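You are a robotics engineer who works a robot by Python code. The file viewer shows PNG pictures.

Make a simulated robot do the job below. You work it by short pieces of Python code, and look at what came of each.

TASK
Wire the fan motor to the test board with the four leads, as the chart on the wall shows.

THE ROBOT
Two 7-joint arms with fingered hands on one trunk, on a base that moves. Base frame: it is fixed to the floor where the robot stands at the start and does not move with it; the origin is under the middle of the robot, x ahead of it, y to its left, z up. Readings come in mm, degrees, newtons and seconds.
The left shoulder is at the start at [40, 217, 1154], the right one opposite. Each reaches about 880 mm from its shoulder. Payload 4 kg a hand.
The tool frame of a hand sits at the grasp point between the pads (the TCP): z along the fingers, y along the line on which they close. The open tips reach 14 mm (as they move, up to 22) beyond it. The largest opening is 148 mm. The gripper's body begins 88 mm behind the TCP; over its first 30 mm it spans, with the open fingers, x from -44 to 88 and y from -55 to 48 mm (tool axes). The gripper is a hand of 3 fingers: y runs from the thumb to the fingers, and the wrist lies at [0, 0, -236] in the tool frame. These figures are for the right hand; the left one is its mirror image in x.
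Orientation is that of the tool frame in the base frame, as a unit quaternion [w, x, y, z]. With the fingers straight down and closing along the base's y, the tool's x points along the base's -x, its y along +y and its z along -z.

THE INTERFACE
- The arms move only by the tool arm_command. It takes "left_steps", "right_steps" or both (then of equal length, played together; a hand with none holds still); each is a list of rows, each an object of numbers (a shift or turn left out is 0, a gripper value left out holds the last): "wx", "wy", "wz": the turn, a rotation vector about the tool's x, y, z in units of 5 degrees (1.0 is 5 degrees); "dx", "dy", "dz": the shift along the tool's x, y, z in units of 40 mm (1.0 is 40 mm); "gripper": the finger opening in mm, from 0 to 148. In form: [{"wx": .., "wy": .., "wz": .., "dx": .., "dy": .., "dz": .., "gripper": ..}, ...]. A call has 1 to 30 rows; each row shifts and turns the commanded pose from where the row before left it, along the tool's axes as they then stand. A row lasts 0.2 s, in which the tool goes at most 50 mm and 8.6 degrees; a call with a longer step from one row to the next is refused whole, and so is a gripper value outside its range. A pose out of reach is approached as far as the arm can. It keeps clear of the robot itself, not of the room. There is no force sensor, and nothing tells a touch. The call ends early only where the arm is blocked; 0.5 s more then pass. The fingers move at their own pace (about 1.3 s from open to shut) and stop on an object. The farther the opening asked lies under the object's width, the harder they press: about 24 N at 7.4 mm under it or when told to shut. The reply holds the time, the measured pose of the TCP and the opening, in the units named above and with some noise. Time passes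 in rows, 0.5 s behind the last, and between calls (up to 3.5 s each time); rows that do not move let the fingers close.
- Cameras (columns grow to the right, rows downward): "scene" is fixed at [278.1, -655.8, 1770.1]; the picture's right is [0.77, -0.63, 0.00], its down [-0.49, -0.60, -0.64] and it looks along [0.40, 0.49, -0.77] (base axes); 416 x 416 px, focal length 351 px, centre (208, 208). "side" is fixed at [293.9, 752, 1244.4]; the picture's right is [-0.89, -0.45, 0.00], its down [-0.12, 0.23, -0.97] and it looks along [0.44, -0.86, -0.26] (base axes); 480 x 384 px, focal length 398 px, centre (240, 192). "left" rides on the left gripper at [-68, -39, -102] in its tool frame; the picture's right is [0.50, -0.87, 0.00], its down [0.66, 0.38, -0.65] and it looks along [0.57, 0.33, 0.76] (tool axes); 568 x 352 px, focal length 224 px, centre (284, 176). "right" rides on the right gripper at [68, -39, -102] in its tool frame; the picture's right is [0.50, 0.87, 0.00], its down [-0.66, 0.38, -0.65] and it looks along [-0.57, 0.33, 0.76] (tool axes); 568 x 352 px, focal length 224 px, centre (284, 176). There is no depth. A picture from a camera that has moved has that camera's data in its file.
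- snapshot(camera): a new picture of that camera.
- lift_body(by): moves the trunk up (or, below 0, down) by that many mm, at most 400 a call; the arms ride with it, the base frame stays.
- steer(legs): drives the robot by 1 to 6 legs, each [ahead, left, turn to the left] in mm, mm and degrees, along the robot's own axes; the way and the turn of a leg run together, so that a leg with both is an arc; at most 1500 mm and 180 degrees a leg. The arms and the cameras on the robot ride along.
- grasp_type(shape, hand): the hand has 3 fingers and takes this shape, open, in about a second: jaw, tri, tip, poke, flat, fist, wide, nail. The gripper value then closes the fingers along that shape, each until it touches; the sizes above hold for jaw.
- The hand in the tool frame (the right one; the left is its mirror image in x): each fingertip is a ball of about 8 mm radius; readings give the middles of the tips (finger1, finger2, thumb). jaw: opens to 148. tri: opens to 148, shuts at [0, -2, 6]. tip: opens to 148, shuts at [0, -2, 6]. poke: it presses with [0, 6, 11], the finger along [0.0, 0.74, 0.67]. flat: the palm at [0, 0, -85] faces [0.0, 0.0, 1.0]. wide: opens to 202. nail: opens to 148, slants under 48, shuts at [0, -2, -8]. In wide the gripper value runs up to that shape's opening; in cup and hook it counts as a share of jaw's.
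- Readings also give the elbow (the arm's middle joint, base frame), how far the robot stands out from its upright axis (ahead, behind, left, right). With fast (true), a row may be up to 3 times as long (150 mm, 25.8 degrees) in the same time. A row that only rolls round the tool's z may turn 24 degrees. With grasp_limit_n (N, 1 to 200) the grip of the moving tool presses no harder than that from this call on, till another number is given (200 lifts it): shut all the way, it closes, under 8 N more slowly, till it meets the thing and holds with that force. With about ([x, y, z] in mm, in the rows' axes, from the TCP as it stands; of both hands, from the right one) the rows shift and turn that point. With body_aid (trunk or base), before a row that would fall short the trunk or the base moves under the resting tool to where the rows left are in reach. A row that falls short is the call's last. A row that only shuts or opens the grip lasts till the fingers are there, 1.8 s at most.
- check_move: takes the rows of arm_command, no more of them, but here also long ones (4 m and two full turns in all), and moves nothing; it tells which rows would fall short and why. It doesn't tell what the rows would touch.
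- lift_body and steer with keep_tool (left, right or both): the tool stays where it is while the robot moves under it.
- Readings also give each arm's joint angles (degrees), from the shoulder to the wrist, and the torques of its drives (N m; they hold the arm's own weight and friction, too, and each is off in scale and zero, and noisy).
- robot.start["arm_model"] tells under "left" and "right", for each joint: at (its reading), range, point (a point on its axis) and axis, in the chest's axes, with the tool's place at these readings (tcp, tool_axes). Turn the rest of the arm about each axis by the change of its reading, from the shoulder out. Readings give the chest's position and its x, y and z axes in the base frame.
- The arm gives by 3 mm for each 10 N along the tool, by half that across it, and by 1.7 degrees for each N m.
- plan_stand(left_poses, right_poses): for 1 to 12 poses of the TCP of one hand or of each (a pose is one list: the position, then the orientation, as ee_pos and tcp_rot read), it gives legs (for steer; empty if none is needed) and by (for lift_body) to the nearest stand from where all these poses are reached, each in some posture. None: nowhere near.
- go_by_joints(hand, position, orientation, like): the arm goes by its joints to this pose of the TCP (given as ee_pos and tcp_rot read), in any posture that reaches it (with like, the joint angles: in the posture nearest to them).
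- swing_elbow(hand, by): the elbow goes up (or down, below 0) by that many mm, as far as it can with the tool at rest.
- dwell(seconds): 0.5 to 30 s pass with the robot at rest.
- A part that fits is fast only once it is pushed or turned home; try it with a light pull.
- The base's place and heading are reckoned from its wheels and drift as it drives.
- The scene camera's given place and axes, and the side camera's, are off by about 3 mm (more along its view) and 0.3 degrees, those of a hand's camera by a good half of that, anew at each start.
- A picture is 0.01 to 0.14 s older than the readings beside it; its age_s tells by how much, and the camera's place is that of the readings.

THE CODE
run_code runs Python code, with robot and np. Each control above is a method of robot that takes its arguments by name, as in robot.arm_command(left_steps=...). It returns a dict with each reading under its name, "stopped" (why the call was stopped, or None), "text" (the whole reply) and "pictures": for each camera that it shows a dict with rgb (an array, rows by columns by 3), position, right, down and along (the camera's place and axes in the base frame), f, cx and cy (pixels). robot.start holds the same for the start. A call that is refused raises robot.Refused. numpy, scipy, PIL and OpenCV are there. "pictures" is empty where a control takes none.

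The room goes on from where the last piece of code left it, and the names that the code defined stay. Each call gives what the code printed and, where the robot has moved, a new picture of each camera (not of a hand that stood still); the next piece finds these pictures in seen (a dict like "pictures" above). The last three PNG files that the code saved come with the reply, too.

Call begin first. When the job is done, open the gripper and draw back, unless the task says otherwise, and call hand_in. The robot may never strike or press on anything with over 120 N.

Request:
begin()

```text
The code runs in /workdir/runs/start0.
time_s: 0.0
left_ee_pos: [420.5, 164.8, 1181.3]
left_tcp_rot: [-0.001, 0.0, 1.0, -0.001]
left_opening: 148.1
left_shape: jaw
left_fingertips: [[-70.6, 40.5, 5.8], [70.6, 40.6, 5.7], [0.1, -81.6, 5.9]]
left_joint angles: [125.2, 35.4, -89.8, 100.2, -105.4, 131.3, -68.8]
left_joint torques: [13.56, -1.89, 6.06, -1.27, 0.03, 0.23, -0.11]
left_elbow: [298.0, 405.0, 1334.3]
right_ee_pos: [362.5, -125.1, 1173.4]
right_tcp_rot: [-0.001, 0.001, 1.0, 0.001]
right_opening: 147.8
right_shape: jaw
right_fingertips: [[71.3, 40.7, 5.3], [-71.3, 41.2, 5.9], [0.2, -82.6, 5.8]]
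right_joint angles: [118.0, 32.0, -74.8, 111.5, -106.8, 136.2, 127.0]
right_joint torques: [11.4, -1.46, 6.91, -1.21, 0.03, 0.09, -0.08]
right_elbow: [320.6, -384.8, 1314.9]
trunk travel left (down, up): [-325.0, 181.0]
robot x, y, heading: [2.4, 0.2, 0.0]
stands out: [516.0, 276.0, 468.0, 454.0]
chest position: [6.1, 0.7, 1153.5]
chest axes: [[1.0, 0.0, -0.0042], [0.0, 1.0, -0.0001], [0.0042, 0.0001, 1.0]]
at 0 s; pictures: scene, right, left, side
```

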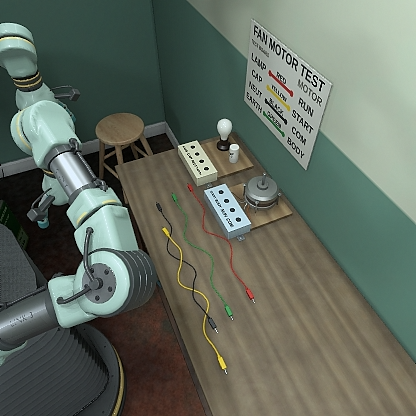

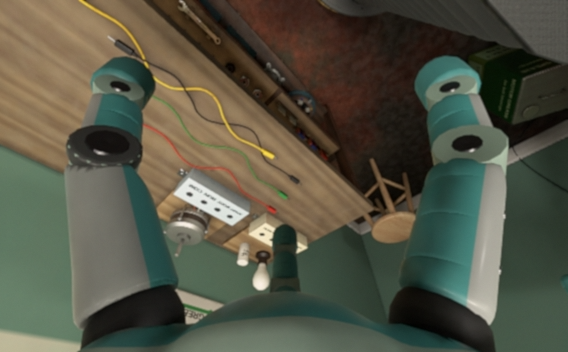

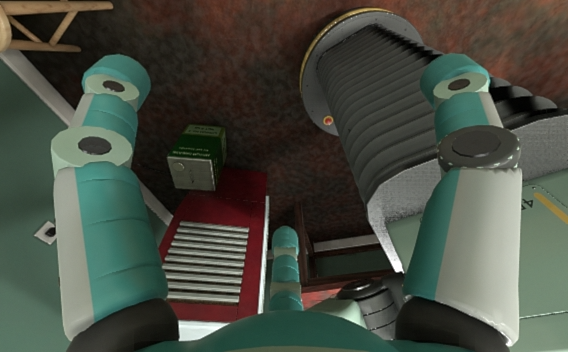

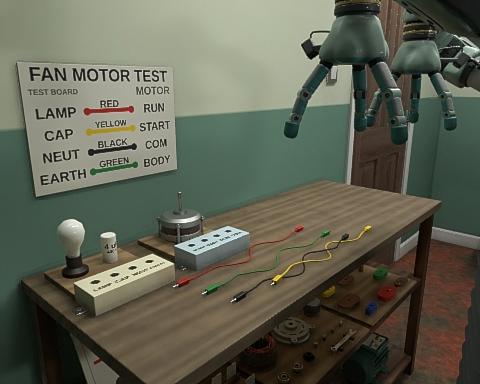

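```python
from PIL import Image
import json
print({k:(v if k not in('pictures',) else None) for k,v in robot.start.items() if k!='text'})
P=robot.start['pictures']
for k,p in P.items():
    print(k,{a:b for a,b in p.items() if a!='rgb'})
def up(p,name,box=None,s=3):
    im=Image.fromarray(p['rgb'] if isinstance(p,dict) else p)
    if box: im=im.crop(box)
    im=im.resize((int(im.width*s),int(im.height*s)),Image.LANCZOS); im.save(name)
up(P['scene'],'a.png',(130,100,330,400),4)
up(P['side'],'b.png',(20,170,400,340),4)
up(P['side'],'c.png',(0,40,220,220),4)
```

```text
{'stopped': None, 'time_s': 0.0, 'left_ee_pos': [420.5, 164.8, 1181.3], 'left_tcp_rot': [-0.001, 0.0, 1.0, -0.001], 'left_opening': 148.1, 'left_shape': 'jaw', 'left_fingertips': [[-70.6, 40.5, 5.8], [70.6, 40.6, 5.7], [0.1, -81.6, 5.9]], 'left_joint angles': [125.2, 35.4, -89.8, 100.2, -105.4, 131.3, -68.8], 'left_joint torques': [13.56, -1.89, 6.06, -1.27, 0.03, 0.23, -0.11], 'left_elbow': [298.0, 405.0, 1334.3], 'right_ee_pos': [362.5, -125.1, 1173.4], 'right_tcp_rot': [-0.001, 0.001, 1.0, 0.001], 'right_opening': 147.8, 'right_shape': 'jaw', 'right_fingertips': [[71.3, 40.7, 5.3], [-71.3, 41.2, 5.9], [0.2, -82.6, 5.8]], 'right_joint angles': [118.0, 32.0, -74.8, 111.5, -106.8, 136.2, 127.0], 'right_joint torques': [11.4, -1.46, 6.91, -1.21, 0.03, 0.09, -0.08], 'right_elbow': [320.6, -384.8, 1314.9], 'trunk travel left (down, up)': [-325.0, 181.0], 'robot x, y, heading': [2.4, 0.2, 0.0], 'stands out': [516.0, 276.0, 468.0, 454.0], 'chest position': [6.1, 0.7, 1153.5], 'chest axes': [[1.0, 0.0, -0.0042], [0.0, 1.0, -0.0001], [0.0042, 0.0001, 1.0]], 'pictures': None, 'arm_model': {'left': {'at': [125.18, 35.41, -89.85, 100.24, -105.4, 131.3, -68.82], 'range': [[-66.0, 170.0], [-23.0, 147.0], [-147.0, 147.0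], [2.0, 144.0], [-164.0, 164.0], [-164.0, 164.0], [-172.0, 172.0]], 'point': [[35.2, 146.3, 1.0], [35.2, 216.4, 1.0], [107.9, 279.9, 52.8], [291.9, 403.5, 183.7], [344.7, 335.9, 221.6], [409.9, 164.9, 268.5], [410.3, 164.8, 213.5]], 'axis': [[0.0, -1.0, -0.0001], [-0.5796, -0.0001, 0.8149], [-0.6642, -0.5794, -0.4724], [0.5808, -0.0021, -0.814], [-0.345, 0.9051, -0.2485], [0.3094, 0.8081, 0.5012], [-0.007, 0.0014, 1.0]], 'slides': [False, False, False, False, False, False, False], 'tcp': [411.5, 164.6, 32.8], 'tool_axes': [[-1.0, -0.0001, -0.007], [0.0, 1.0, -0.0014], [0.007, -0.0014, -1.0]]}, 'right': {'at': [117.99, 31.97, -74.79, 111.49, -106.75, 136.23, 127.01], 'range': [[-66.0, 170.0], [-23.0, 147.0], [-147.0, 147.0], [2.0, 144.0], [-164.0, 164.0], [-164.0, 164.0], [-172.0, 172.0]], 'point': [[35.2, -146.5, 1.0], [35.2, -216.7, 0.9], [117.1, -274.7, 44.9], [318.0, -385.5, 161.7], [345.1, -306.3, 204.2], [350.7, -125.8, 259.5], [351.0, -125.7, 204.5]], 'axis': [[0.0, -1.0, -0.0001], [0.473, 0.0001, -0.881], [0.7474, -0.5295, 0.4012], [-0.5788, -0.2226, 0.7845], [0.0295, 0.9557, 0.293], [-0.5165, 0.6934, -0.5025], [0.0066, 0.0016, -1.0]], 'slides': [False, False, False, False, False, False, False], 'tcp': [352.2, -125.4, 23.9], 'tool_axes': [[-1.0, 0.0021, -0.0066], [0.0021, 1.0, 0.0016], [0.0066, 0.0016, -1.0]]}}}
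scene {'position': array([ 278.1, -655.8, 1770.1]), 'right': array([ 0.7746, -0.6325,  0.    ]), 'down': array([-0.488 , -0.5977, -0.6361]), 'along': array([ 0.4023,  0.4927, -0.7716]), 'f': 350.7, 'cx': 208.0, 'cy': 208.0, 'age_s': 0.018}
right {'position': array([ 295.3, -163.7, 1275.5]), 'right': array([-0.4978,  0.8673,  0.0017]), 'down': array([0.6569, 0.3756, 0.6537]), 'along': array([ 0.5664,  0.3265, -0.7567]), 'f': 224.2, 'cx': 284.0, 'cy': 176.0, 'age_s': 0.029}
left {'position': array([ 488.1,  126. , 1282.9]), 'right': array([-0.4989, -0.8667,  0.0016]), 'down': array([-0.6552,  0.3784,  0.6539]), 'along': array([-0.5673,  0.3252, -0.7566]), 'f': 224.2, 'cx': 284.0, 'cy': 176.0, 'age_s': 0.046}
side {'position': array([ 293.9,  752. , 1244.4]), 'right': array([-0.8911, -0.4537,  0.    ]), 'down': array([-0.1187,  0.2331, -0.9652]), 'along': array([ 0.4379, -0.8601, -0.2615]), 'f': 397.7, 'cx': 240.0, 'cy': 192.0, 'age_s': 0.022}
at 0 s; pictures: a.png, b.png, c.png
```

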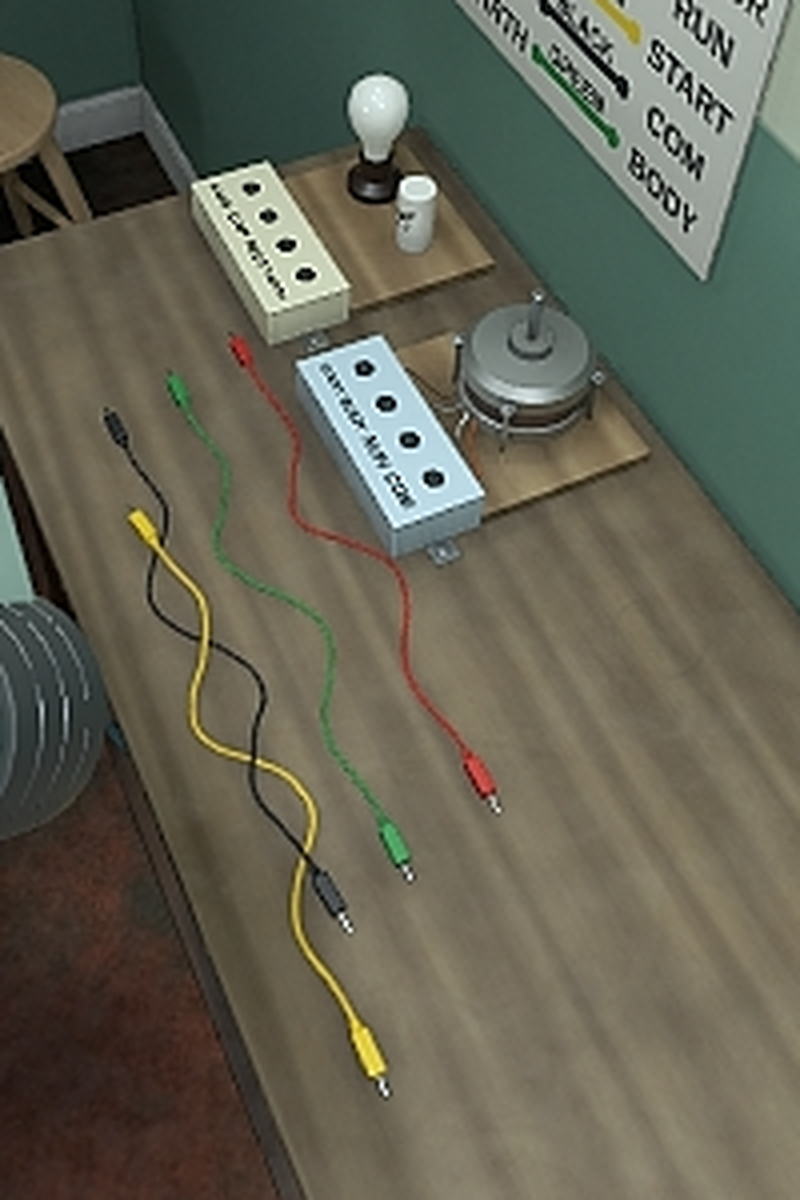

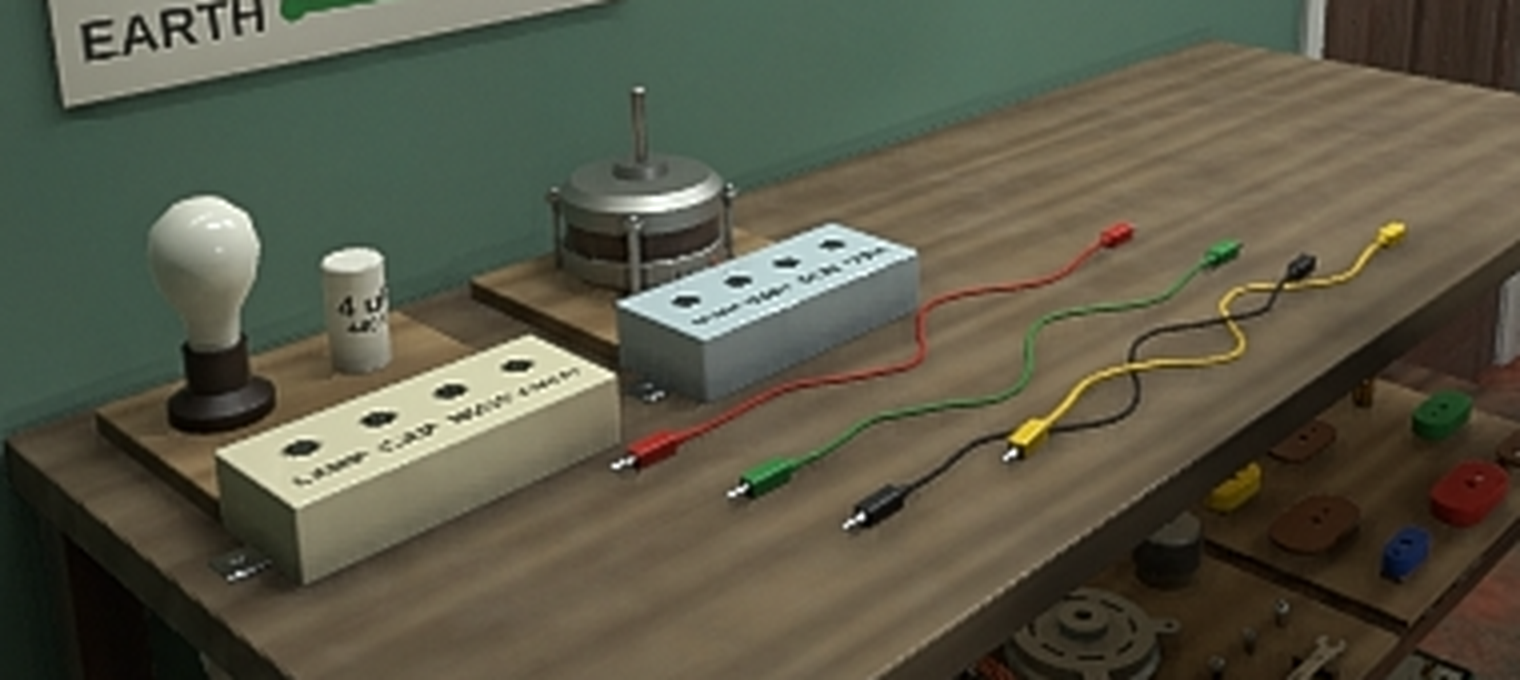

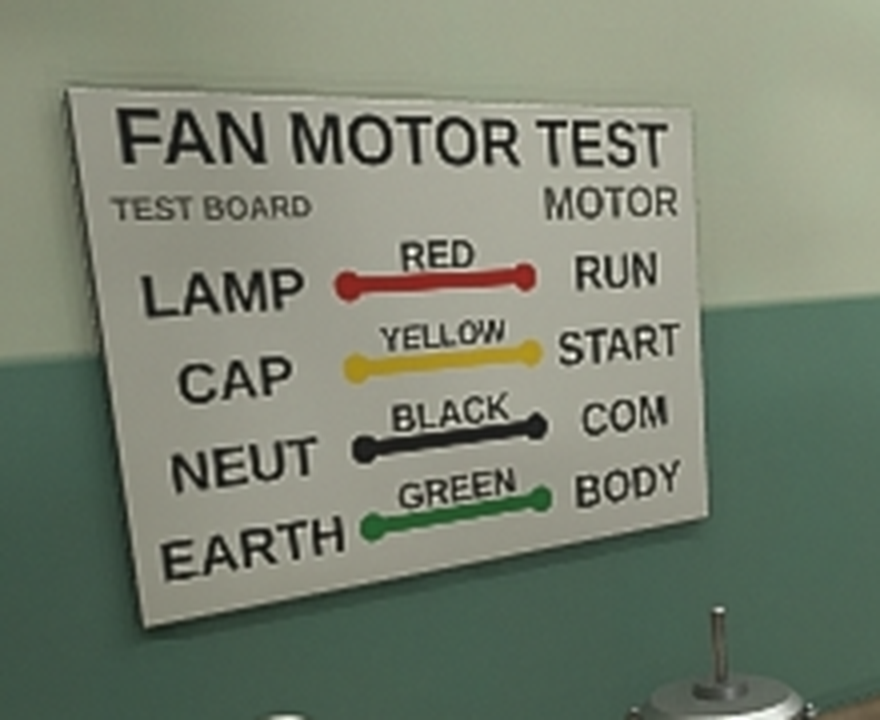

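```python
from scipy.spatial.transform import Rotation as Rot
np.set_printoptions(precision=1,suppress=True,linewidth=160)
def ray(p,u,v):
    d=np.array(p['along'])+np.array(p['right'])*(u-p['cx'])/p['f']+np.array(p['down'])*(v-p['cy'])/p['f']
    return np.array(p['position'],float),d/np.linalg.norm(d)
def tri(obs):
    A=np.zeros((3,3));b=np.zeros(3);rs=[]
    for p,u,v in obs:
        o,d=ray(p,u,v);M=np.eye(3)-np.outer(d,d);A+=M;b+=M@o;rs.append((o,M))
    x=np.linalg.solve(A,b)
    return x,[round(float(np.linalg.norm(M@(x-o))),1) for o,M in rs]
def proj(p,X):
    d=np.array(X,float)-p['position'];z=d@p['along']
    return np.array([p['cx']+p['f']*(d@p['right'])/z,p['cy']+p['f']*(d@p['down'])/z])
def onz(p,u,v,z):
    o,d=ray(p,u,v);return o+d*(z-o[2])/d[2]
sc=lambda x,y:(P['scene'],130+x/4,100+y/4)
sd=lambda x,y:(P['side'],20+x/4,170+y/4)
pts={'LAMP':((252,189),(302,447)),'CAP':((268,216),(378,418)),'NEUT':((287,245),(450,391)),'EARTH':((306,274),(517,366)),
'M1':((365,369),(685,301)),'M2':((387,404),(738,281)),'M3':((409,440),(787,262)),'M4':((433,479),(833,244)),
'redL':((241,351),(653,449)),'grnL':((178,388),(767,478)),'blkL':((117,427),(878,505)),'yelL':((144,527),(1027,438)),
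'redR':((479,774),(1117,237)),'grnR':((394,844),(1221,254)),'blkR':((329,895),(1301,266)),'yelR':((369,1050),(1392,235)),
'bulbtop':((379,85),(205,200)),'shaft':((538,296),(639,90)),'cap':((417,188),(352,258)),
'boxcorner':((270,343),(620,440)),'tablecorner':((415,128),(5,440))}
T0={}
for k,(a,b) in pts.items():
    x,e=tri([sc(*a),sd(*b)]);T0[k]=x;print(k,x,e)
```

```text
LAMP [910.6 214.5 844.6] [2.1, 2.1]
CAP [897.9 172.5 845.2] [2.1, 2.1]
NEUT [886.4 128.5 845. ] [2.3, 2.3]
EARTH [874.4  85.4 845.3] [3.0, 3.0]
M1 [840.1 -40.2 845.2] [2.2, 2.2]
M2 [827.5 -83.8 845.8] [2.5, 2.5]
M3 [ 814.8 -126.5  846.6] [2.6, 2.6]
M4 [ 802.6 -170.1  846.9] [2.4, 2.4]
redL [787.4  74.9 807.5] [2.9, 2.9]
grnL [713.4  73.8 807.8] [4.3, 4.3]
blkL [645.1  71.6 807.3] [3.7, 3.7]
yelL [601.2 -33.5 807.9] [3.3, 3.3]
redR [ 663.5 -374.8  808.1] [4.1, 4.1]
grnR [ 580.3 -375.1  807.8] [3.2, 3.2]
blkR [ 520.1 -374.6  808.9] [3.3, 3.3]
yelR [ 472.8 -470.4  810. ] [5.0, 5.0]
bulbtop [1027.5  161.4  946.4] [1.2, 1.2]
shaft [ 939.9 -138.3  949.7] [1.6, 1.6]
cap [1005.4   77.6  886.1] [1.5, 1.5]
boxcorner [816.1  68.2 803.7] [3.5, 3.5]
tablecorner [1143.2  226.2  798.1] [1.1, 1.1]
at 0 s; pictures: none, as the robot has not moved
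```

```python
for uv in [(116,166),(150,262),(180,345),(206,412),(234,132),(414,330)]:
    print(uv,onz(P['scene'],*uv,800))
for uv in [(441,201),(333,181),(240,342),(340,270),(21,280),(110,380)]:
    print(uv,onz(P['side'],*uv,800))
for sh in ['tip','tri','nail']:
    r=robot.grasp_type(shape=sh,hand='right')
    print(sh,r['right_opening'],r['right_fingertips'])
    for g in [60,40,25,12,0]:
        r=robot.arm_command(right_steps=[{'gripper':g}])
        print('  ',g,r['right_opening'],r['right_fingertips'])
        if g==12: up(r['pictures']['right'],sh+'.png',None,2)
print(r['text'])
```

```text
(116, 166) [637.4 362.8 800. ]
(150, 262) [500.2 -92.1 800. ]
(180, 345) [ 420.6 -361.3  800. ]
(206, 412) [ 375.  -529.5  800. ]
(234, 132) [1143.7  224.9  800. ]
(414, 330) [ 949.9 -740.6  800. ]
(441, 201) [ 270.1 -948.4  800. ]
(333, 181) [  734.5 -1088.9   800. ]
(240, 342) [573.2 203.4 800. ]
(340, 270) [ 481.7 -163.3  800. ]
(21, 280) [1138.   229.4  800. ]
(110, 380) [710.6 379.5 800. ]
tip 147.8 [[71.3, 40.7, 5.3], [-71.3, 41.2, 5.9], [0.2, -82.6, 5.8]]
   60 60.2 [[33.1, 19.2, 6.3], [-32.6, 18.9, 6.2], [0.1, -37.2, 5.8]]
   40 39.4 [[23.0, 12.9, 4.7], [-22.5, 12.8, 5.1], [0.1, -27.8, 6.1]]
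   25 26.2 [[15.9, 9.4, 4.7], [-15.8, 9.1, 4.4], [0.1, -20.0, 4.4]]
   12 13.0 [[10.9, 6.2, 5.4], [-10.5, 6.6, 4.3], [0.1, -13.1, 4.9]]
Traceback (most recent call last):
  File "code3", line 12, in <module>
    if g==12: up(r['pictures']['right'],sh+'.png',None,2)
                 ~~~~~~~~~~~~~^^^^^^^^^
KeyError: 'right'
at 8 s; pictures: scene, right, side
```

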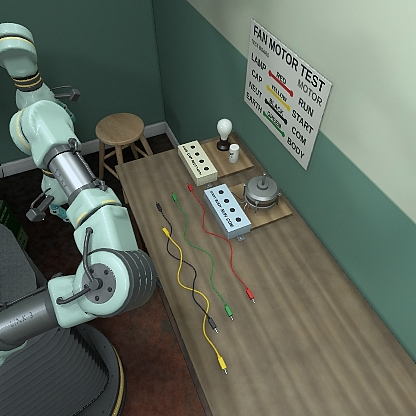

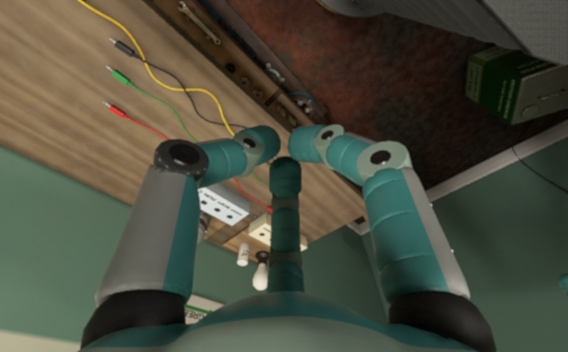

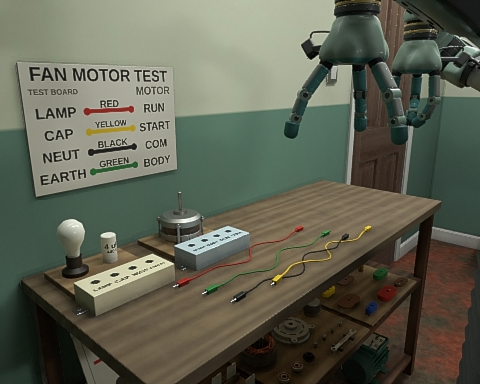

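```python
ims=[]
for sh in ['jaw','nail']:
    r=robot.grasp_type(shape=sh,hand='right')
    print(sh,r['right_opening'],r['right_fingertips'])
    for g in [60,48,36,25,12,0]:
        r=robot.arm_command(right_steps=[{'gripper':g}])
        print('  ',g,r['right_opening'],r['right_fingertips'])
        if g in(36,12):
            s=robot.snapshot(camera='right'); ims.append(s['pictures']['right']['rgb'])
print(r['text'])
up(np.vstack([np.hstack(ims[:2]),np.hstack(ims[2:])]),'a.png',None,1.4)
```

```text
jaw 139.4 [[70.3, 39.1, 6.9], [-70.0, 39.3, 7.0], [-0.6, -81.1, 6.6]]
   60 58.7 [[32.2, 19.0, 5.3], [-32.1, 18.7, 5.6], [0.3, -37.5, 6.0]]
   48 47.1 [[27.7, 15.4, 4.8], [-27.0, 14.1, 6.1], [-0.2, -32.2, 5.3]]
   36 35.6 [[20.9, 12.3, 5.1], [-20.7, 13.5, 4.7], [0.1, -24.6, 6.1]]
   25 26.3 [[16.5, 9.1, 5.1], [-16.0, 9.2, 5.0], [0.4, -19.1, 5.3]]
   12 11.9 [[6.3, 2.6, 2.0], [-5.8, 2.9, 2.1], [0.5, -7.3, 2.4]]
   0 0.0 [[5.2, 2.8, 4.3], [-4.8, 3.3, 5.1], [-0.2, -5.5, 4.9]]
nail 138.7 [[65.0, 37.3, 9.5], [-65.3, 37.2, 8.9], [0.4, -74.4, 8.4]]
   60 58.7 [[32.4, 19.0, -0.3], [-31.8, 19.0, -0.6], [-0.6, -38.1, -1.3]]
   48 47.8 [[25.6, 15.2, -8.5], [-25.7, 15.3, -9.0], [0.0, -31.8, -6.4]]
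   36 34.6 [[19.5, 11.1, -10.2], [-20.0, 11.0, -9.9], [0.1, -24.1, -9.0]]
   25 24.0 [[15.5, 8.3, -9.0], [-16.1, 9.2, -9.2], [-0.7, -20.2, -9.2]]
   12 12.3 [[10.5, 6.1, -8.6], [-11.8, 7.0, -8.9], [-0.1, -13.9, -7.6]]
   0 0.1 [[4.8, 2.5, -8.3], [-4.7, 4.2, -7.8], [-0.1, -5.4, -8.6]]
time_s: 24.9
left_ee_pos: [420.4, 164.9, 1181.1]
left_tcp_rot: [-0.001, 0.0, 1.0, -0.001]
left_opening: 148.1
left_shape: jaw
left_fingertips: [[-70.6, 40.5, 5.8], [70.6, 40.6, 5.7], [0.1, -81.6, 5.9]]
left_joint angles: [125.2, 35.4, -89.9, 100.2, -105.4, 131.3, -68.8]
left_joint torques: [14.19, -1.93, 6.04, -1.09, -0.04, 0.24, -0.05]
left_elbow: [296.7, 404.8, 1334.8]
right_ee_pos: [360.7, -126.2, 1174.8]
right_tcp_rot: [-0.002, 0.001, 1.0, 0.001]
right_opening: 0.1
right_shape: nail
right_fingertips: [[4.8, 2.5, -8.3], [-4.7, 4.2, -7.8], [-0.1, -5.4, -8.6]]
right_joint angles: [118.1, 32.0, -74.7, 111.6, -106.6, 136.4, 127.1]
right_joint torques: [11.35, -1.33, 6.97, -1.16, 0.04, 0.09, -0.08]
right_elbow: [322.4, -386.3, 1316.4]
right joints allow a turn about the tool's z of: [60.0, -300.0]
trunk travel left (down, up): [-325.0, 181.0]
robot x, y, heading: [2.4, 0.2, 0.0]
stands out: [516.0, 276.0, 468.0, 454.0]
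chest position: [6.1, 0.7, 1153.5]
chest axes: [[1.0, 0.0, -0.0042], [0.0, 1.0, -0.0001], [0.0042, 0.0001, 1.0]]
at 25 s; pictures: scene, right, side, a.png
```

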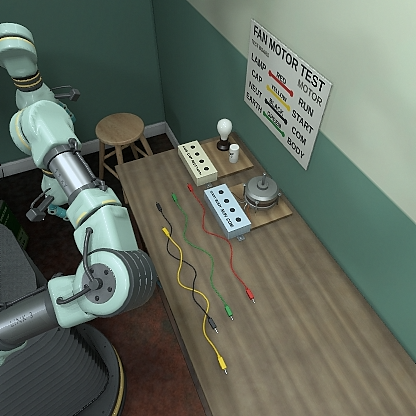

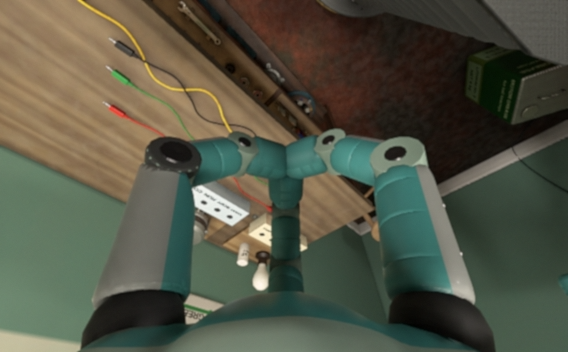

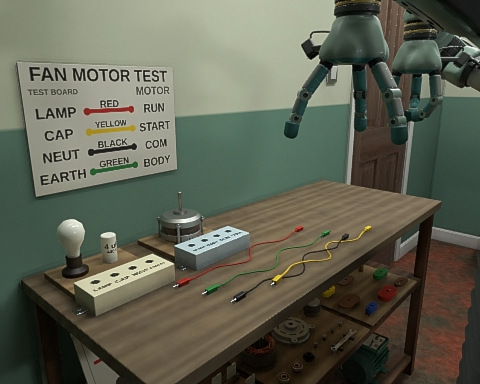

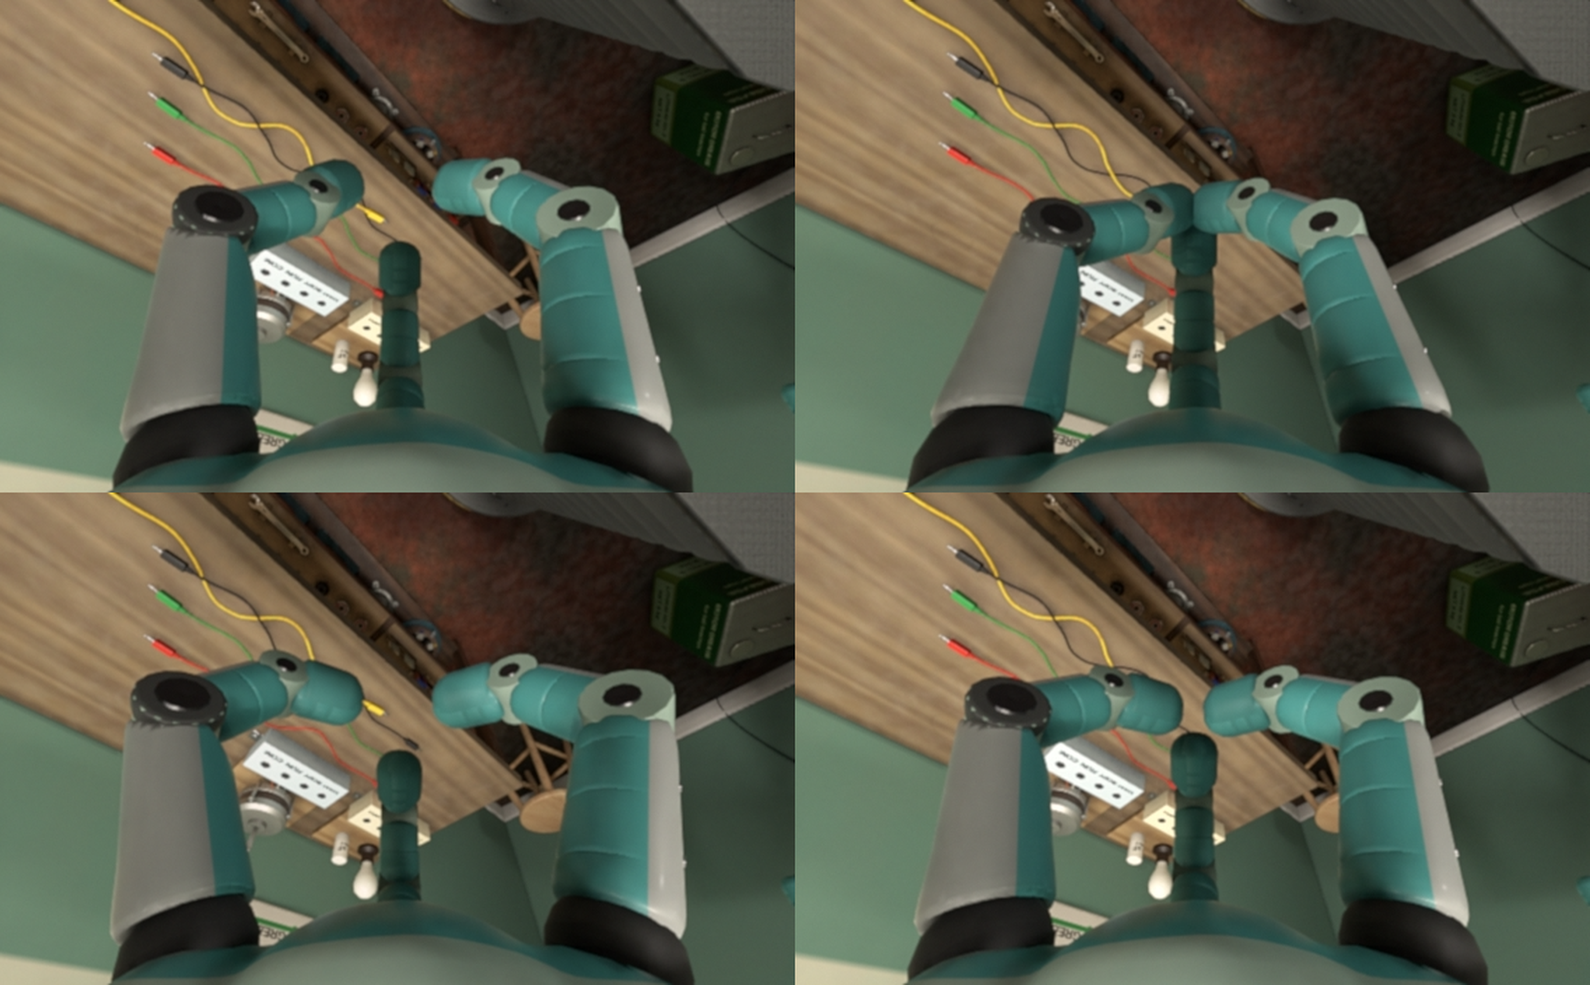

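```python
for uv in [(130,385),(122,355),(126,405),(110,340)]:
    print(uv,onz(P['scene'],*uv,30),onz(P['scene'],*uv,80))
for uv in [(301,80),(320,30),(365,9),(410,25),(322,128)]:
    print(uv,onz(P['left'],*uv,30),onz(P['left'],*uv,80))
up(P['scene'],'a.png',(0,200,220,416),4)
up(P['side'],'b.png',(200,180,480,384),4)
```

```text
(130, 385) [ 252.2 -127.5   30. ] [ 252.9 -142.7   80. ]
(122, 355) [291.2  10.   30. ] [290.8  -9.1  80. ]
(126, 405) [ 196.5 -185.9   30. ] [ 198.8 -199.4   80. ]
(110, 340) [281.8 109.2  30. ] [281.7  87.2  80. ]
(301, 80) [ 95.7 243.8  30. ] [111.4 239.1  80. ]
(320, 30) [254.2  62.   30. ] [263.5  64.6  80. ]
(365, 9) [ 226.5 -145.9   30. ] [ 237.  -135.1   80. ]
(410, 25) [  62.4 -310.5   30. ] [  79.4 -293.1   80. ]
(322, 128) [-227.  262.   30.] [-198.5  256.6   80. ]
at 25 s; pictures: a.png, b.png
```

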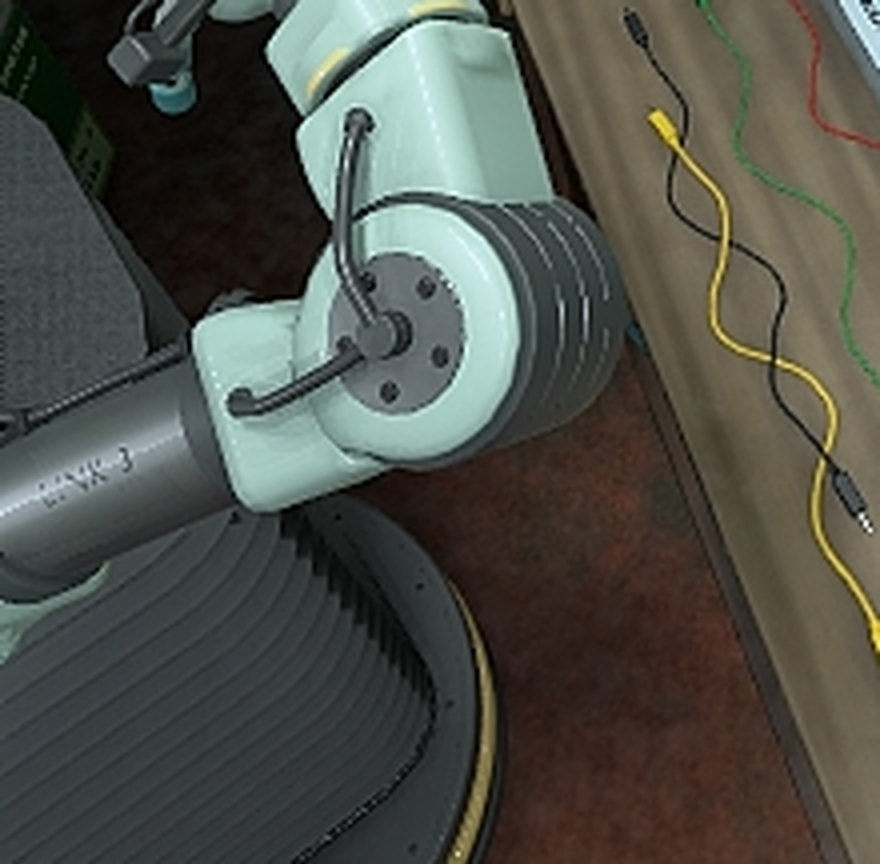

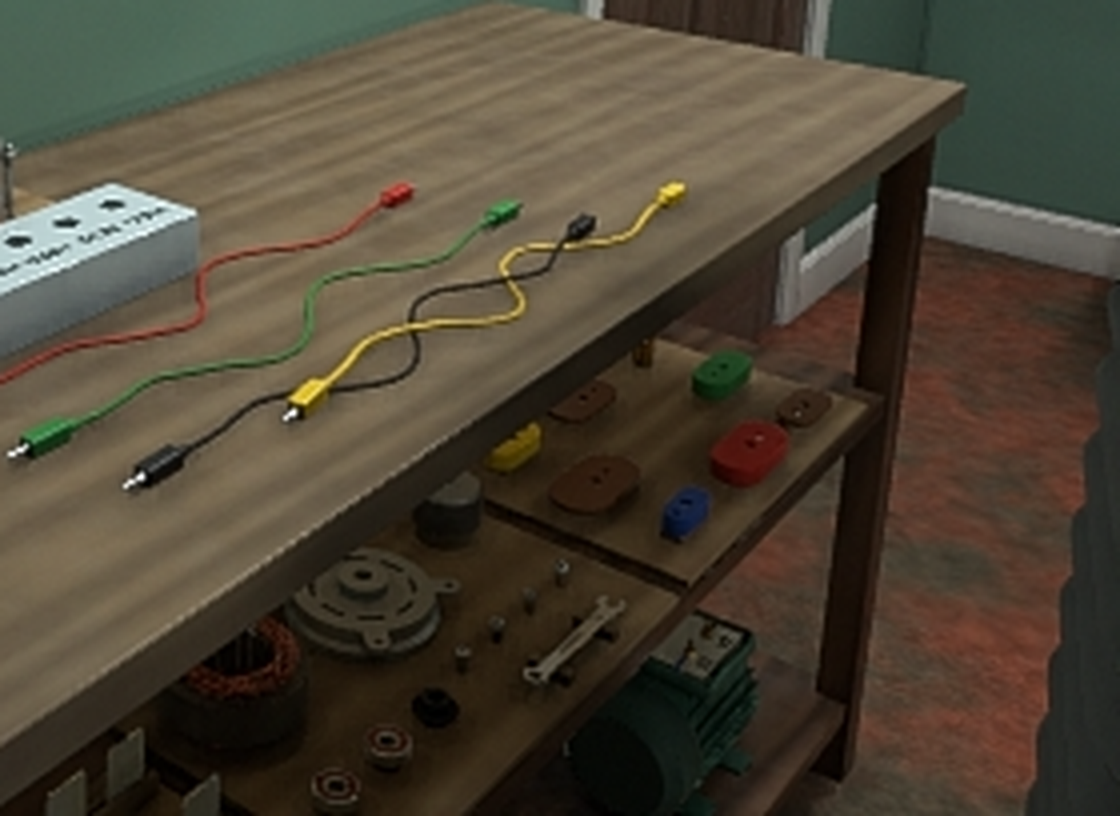

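```python
ang=np.radians(-16.0)
U=np.array([np.cos(ang),np.sin(ang),0]);V=np.array([-np.sin(ang),np.cos(ang),0]);Z=np.array([0,0,1.])
TB=np.c_[U,V,Z]
def W(u,v,z): return TB@np.array([u,v,z],float)
def Tt(x): return TB.T@np.array(x,float)
for k,x in T0.items(): print(k,Tt(x))
r=robot.grasp_type(shape='tip',hand='right')
r=robot.steer(legs=[[0,0,-16],[0,150,0],[188,0,0]])
print(r['text'])
last=r
```

```text
LAMP [816.2 457.2 844.6]
CAP [815.5 413.3 845.2]
NEUT [816.6 367.8 845. ]
EARTH [817.  323.1 845.3]
M1 [818.6 192.9 845.2]
M2 [818.6 147.5 845.8]
M3 [818.1 103.  846.6]
M4 [818.4  57.7 846.9]
redL [736.3 289.  807.5]
grnL [665.4 267.6 807.8]
blkL [600.3 246.7 807.3]
yelL [587.2 133.5 807.9]
redR [ 741.2 -177.4  808.1]
grnR [ 661.2 -200.6  807.8]
blkR [ 603.2 -216.7  808.9]
yelR [ 584.1 -321.9  810. ]
bulbtop [943.3 438.4 946.4]
shaft [941.6 126.1 949.7]
cap [945.1 351.8 886.1]
boxcorner [765.7 290.5 803.7]
tablecorner [1036.5  532.6  798.1]
time_s: 30.2
left_ee_pos: [670.1, 132.1, 1182.7]
left_tcp_rot: [-0.002, 0.141, 0.99, 0.0]
left_opening: 148.1
left_shape: jaw
left_fingertips: [[-70.6, 40.5, 5.8], [70.6, 40.6, 5.7], [0.1, -81.6, 5.9]]
left_joint angles: [125.2, 35.4, -89.8, 100.3, -105.4, 131.3, -68.8]
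left_joint torques: [13.58, -2.03, 6.19, -1.51, -0.02, 0.16, -0.08]
left_elbow: [620.2, 396.4, 1335.8]
right_ee_pos: [530.9, -128.9, 1174.8]
right_tcp_rot: [0.0, 0.142, 0.99, 0.001]
right_opening: 147.4
right_shape: tip
right_fingertips: [[71.1, 40.8, 6.0], [-69.8, 40.6, 6.0], [0.6, -81.8, 6.4]]
right_joint angles: [118.1, 32.0, -74.6, 111.7, -106.6, 136.4, 127.2]
right_joint torques: [11.45, -1.06, 6.61, -1.39, -0.04, 0.03, -0.15]
right_elbow: [423.5, -369.4, 1315.4]
trunk travel left (down, up): [-325.0, 181.0]
robot x, y, heading: [222.6, 89.8, -16.3]
stands out: [515.0, 276.0, 468.0, 454.0]
chest position: [223.6, 90.6, 1153.1]
chest axes: [[0.9603, -0.2789, -0.0036], [0.2789, 0.9603, -0.0001], [0.0035, -0.0009, 1.0]]
at 30 s; pictures: scene, right, left, side
```

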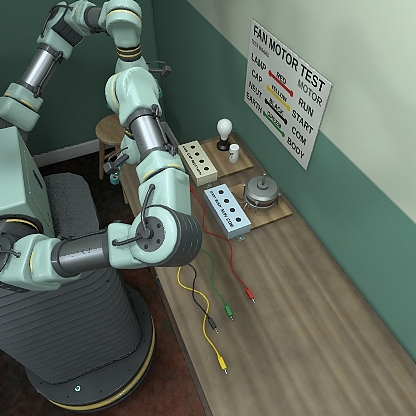

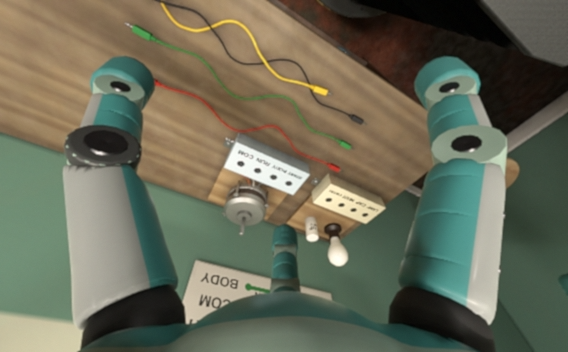

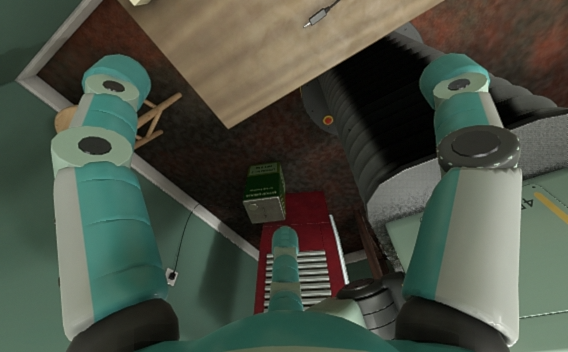

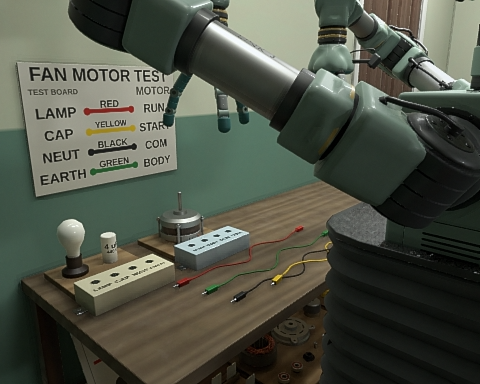

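```python
def q2R(q): return Rot.from_quat([q[1],q[2],q[3],q[0]]).as_matrix()
def R2q(R):
    q=Rot.from_matrix(R).as_quat();return [float(q[3]),float(q[0]),float(q[1]),float(q[2])]
def pose(h,r=None):
    r=r or last
    return Tt(r[h+'_ee_pos']),TB.T@q2R(r[h+'_tcp_rot'])
def mkrows(p0,R0,p1,R1,mm=30,deg=7,nmin=1):
    w=Rot.from_matrix(R0.T@R1).as_rotvec()
    n=max(nmin,int(np.ceil(np.linalg.norm(p1-p0)/mm)),int(np.ceil(np.degrees(np.linalg.norm(w))/deg)))
    rows=[];R=R0.copy();dR=Rot.from_rotvec(w/n).as_matrix()
    for i in range(n):
        d=R.T@(p1-p0)/n/40;ww=np.degrees(w/n)/5
        rows.append(dict(dx=float(d[0]),dy=float(d[1]),dz=float(d[2]),wx=float(ww[0]),wy=float(ww[1]),wz=float(ww[2])))
        R=R@dR
    return rows
def cmd(h,rows,**kw):
    global last
    for i in range(0,len(rows),30):
        last=robot.arm_command(**{h+'_steps':rows[i:i+30]},**kw)
        if last['stopped']: print('STOPPED',last['stopped']);break
    return last
def err(h,p1,R1):
    p,R=pose(h);return p1-p,np.degrees(Rot.from_matrix(R1@R.T).as_rotvec())
def move(h,p1,R1=None,mm=30,deg=7,quiet=False,**kw):
    p0,R0=pose(h);p1=np.array(p1,float)
    if R1 is None:R1=R0
    cmd(h,mkrows(p0,R0,p1,R1,mm,deg),**kw)
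    e=err(h,p1,R1)
    if not quiet: print(h,'at',pose(h)[0],'err',e[0],e[1])
    return last
def chk(h,wps):
    p0,R0=pose(h);rows=[]
    for p1,R1 in wps:
        p1=np.array(p1,float);rows+=mkrows(p0,R0,p1,R1,150,30);p0,R0=p1,R1
    r=robot.check_move(**{h+'_steps':rows});print(r['text']);return r
def Rz(a): return Rot.from_euler('z',a,degrees=True).as_matrix()
def Rpick(pin_az,beta):
    # thumb towards the pin direction (azimuth in table frame), tool leaning back by beta
    a=np.radians(pin_az);b=np.radians(beta);d=np.array([np.cos(a),np.sin(a),0])
    z=d*np.sin(b)-Z*np.cos(b);y=-d*np.cos(b)-Z*np.sin(b);return np.c_[np.cross(y,z),y,z]
def snap(c):
    global last
    r=robot.snapshot(camera=c);p=dict(r['pictures'][c])
    for k in('position','right','down','along'):p[k]=Tt(p[k])
    if 'left_ee_pos' in r: last=r
    if c in('left','right'): p['pose']=pose(c)
    return p
def grip(h,g,**kw):
    cmd(h,[{'gripper':g}],**kw);print(h,'open',last[h+'_opening'],last[h+'_fingertips'])
print(pose('right'),pose('left'))
chk('right',[([741,-177,900],Rpick(-90,0)),([741,-177,815],Rpick(-90,40))])
move('right',[720,-177,900],Rpick(-90,0))
A=snap('right');up(A,'a.png',None,2.5)
print(last['text'])
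```

```text
(array([ 545.9,   22.4, 1174.8]), array([[-1.,  0., -0.],
       [ 0.,  1.,  0.],
       [ 0.,  0., -1.]])) (array([ 607.7,  311.7, 1182.7]), array([[-1.,  0., -0.],
       [ 0.,  1., -0.],
       [ 0., -0., -1.]]))
every row is in reach
right fingertips at the last pose, as now bent (base frame): [[602.0, -329.0, 784.0], [738.0, -368.0, 784.0], [645.0, -439.0, 863.0]]
right at [ 720.1 -177.2  899.3] err [-0.1  0.2  0.7] [ 0.1  0.  -0.1]
time_s: 33.8
left_ee_pos: [670.0, 131.2, 1182.4]
left_tcp_rot: [-0.002, 0.141, 0.99, 0.0]
left_opening: 148.1
left_shape: jaw
left_fingertips: [[-70.6, 40.5, 5.8], [70.6, 40.6, 5.7], [0.1, -81.6, 5.9]]
left_joint angles: [125.2, 35.4, -89.8, 100.3, -105.4, 131.3, -68.8]
left_joint torques: [13.67, -2.42, 6.22, -1.31, -0.02, 0.28, -0.13]
left_elbow: [620.2, 396.4, 1335.8]
right_ee_pos: [643.4, -368.8, 899.3]
right_tcp_rot: [0.0, 0.138, 0.99, -0.001]
right_opening: 147.4
right_shape: tip
right_fingertips: [[71.1, 40.8, 6.0], [-69.8, 40.6, 6.0], [0.6, -81.8, 6.4]]
right_joint angles: [89.5, 50.2, -92.0, 90.0, -124.0, 105.9, 95.9]
right_joint torques: [14.03, -0.52, 8.64, 0.83, 0.02, 0.17, -0.08]
right_elbow: [373.7, -448.2, 1150.6]
right joints allow a turn about the tool's z of: [100.0, -270.0]
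trunk travel left (down, up): [-325.0, 181.0]
robot x, y, heading: [222.5, 89.8, -16.3]
stands out: [616.0, 276.0, 467.0, 547.0]
chest position: [225.2, 89.3, 1152.4]
chest axes: [[0.9603, -0.2789, -0.0046], [0.2789, 0.9603, 0.0007], [0.0042, -0.0019, 1.0]]
at 34 s; pictures: scene, right, side, a.png
```

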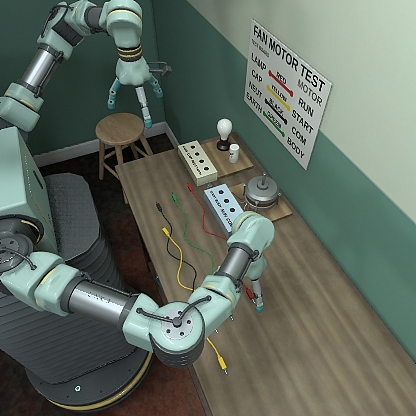

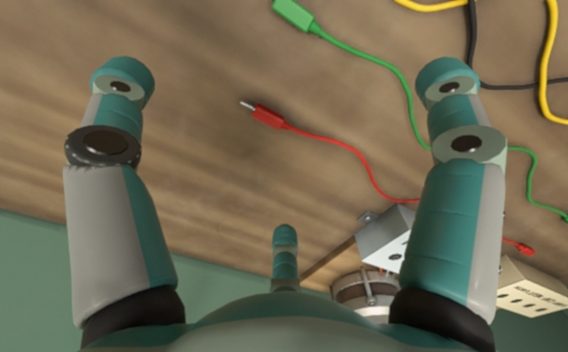

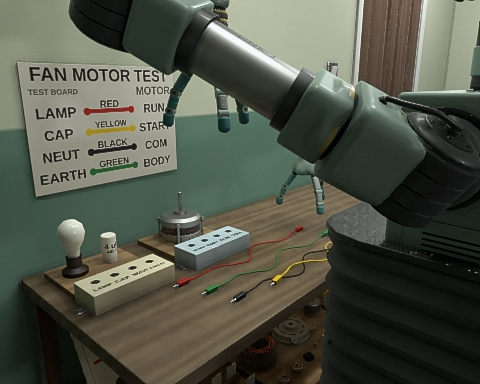

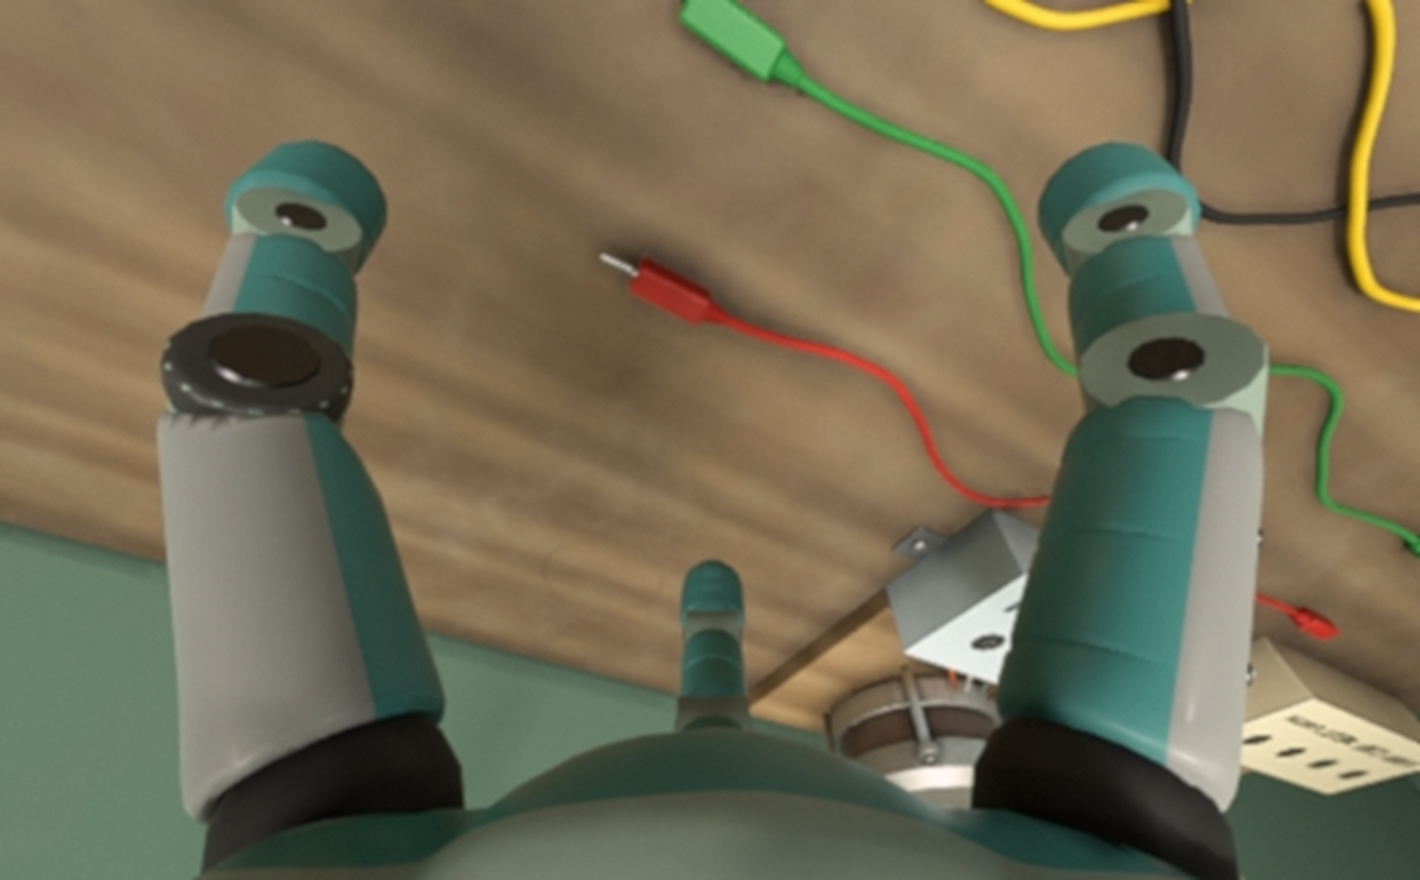

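```python
grip('right',70)
move('right',[741,-177,845],Rpick(-90,0))
B=snap('right')
move('right',[741,-165,865],Rpick(-90,35))
C=snap('right')
move('right',[800,-177,850],Rpick(-90,0))
D=snap('right')
import cv2
def crop(p,c,half=50,s=8,marks=None):
    # returns enlarged crop with pixel ticks
    x0=int(round(c[0]))-half;y0=int(round(c[1]))-half
    im=Image.fromarray(p['rgb']).crop((x0,y0,x0+2*half,y0+2*half)).resize((2*half*s,2*half*s),Image.BICUBIC)
    a=np.array(im)
    for x in range((x0//10+1)*10,x0+2*half,10):
        X=int((x-x0)*s);cv2.line(a,(X,0),(X,8),(255,255,255),1);cv2.putText(a,str(x),(X-12,20),0,0.4,(255,255,255),1)
    for y in range((y0//10+1)*10,y0+2*half,10):
        Y=int((y-y0)*s);cv2.line(a,(0,Y),(8,Y),(255,255,255),1);cv2.putText(a,str(y),(10,Y+4),0,0.4,(255,255,255),1)
    for m in (marks or []):
        cv2.drawMarker(a,(int((m[0]-x0)*s),int((m[1]-y0)*s)),(0,255,255),cv2.MARKER_CROSS,10,1)
    print('crop origin',x0,y0,'scale',s)
    return a
X=[741,-177,807]
cs=[crop(p,proj(p,X),45,8) for p in (A,B,C,D)]
Image.fromarray(np.vstack([np.hstack(cs[:2]),np.hstack(cs[2:])])).save('a.png')
```

```text
right open 68.9 [[36.8, 21.1, 6.3], [-37.1, 21.7, 5.5], [-0.3, -43.2, 5.6]]
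right at [ 740.7 -175.   844.1] err [ 0.3 -2.   0.9] [ 0.  -0.1 -0.1]
right at [ 740.4 -166.3  866.1] err [ 0.6  1.3 -1.1] [ 0.1 -0.3 -0. ]
right at [ 799.6 -177.7  849.9] err [0.4 0.7 0.1] [-0.4  0.2  0.2]
crop origin 226 74 scale 8
crop origin 237 85 scale 8
crop origin 266 88 scale 8
crop origin 292 -2 scale 8
at 41 s; pictures: scene, right, side, a.png
```

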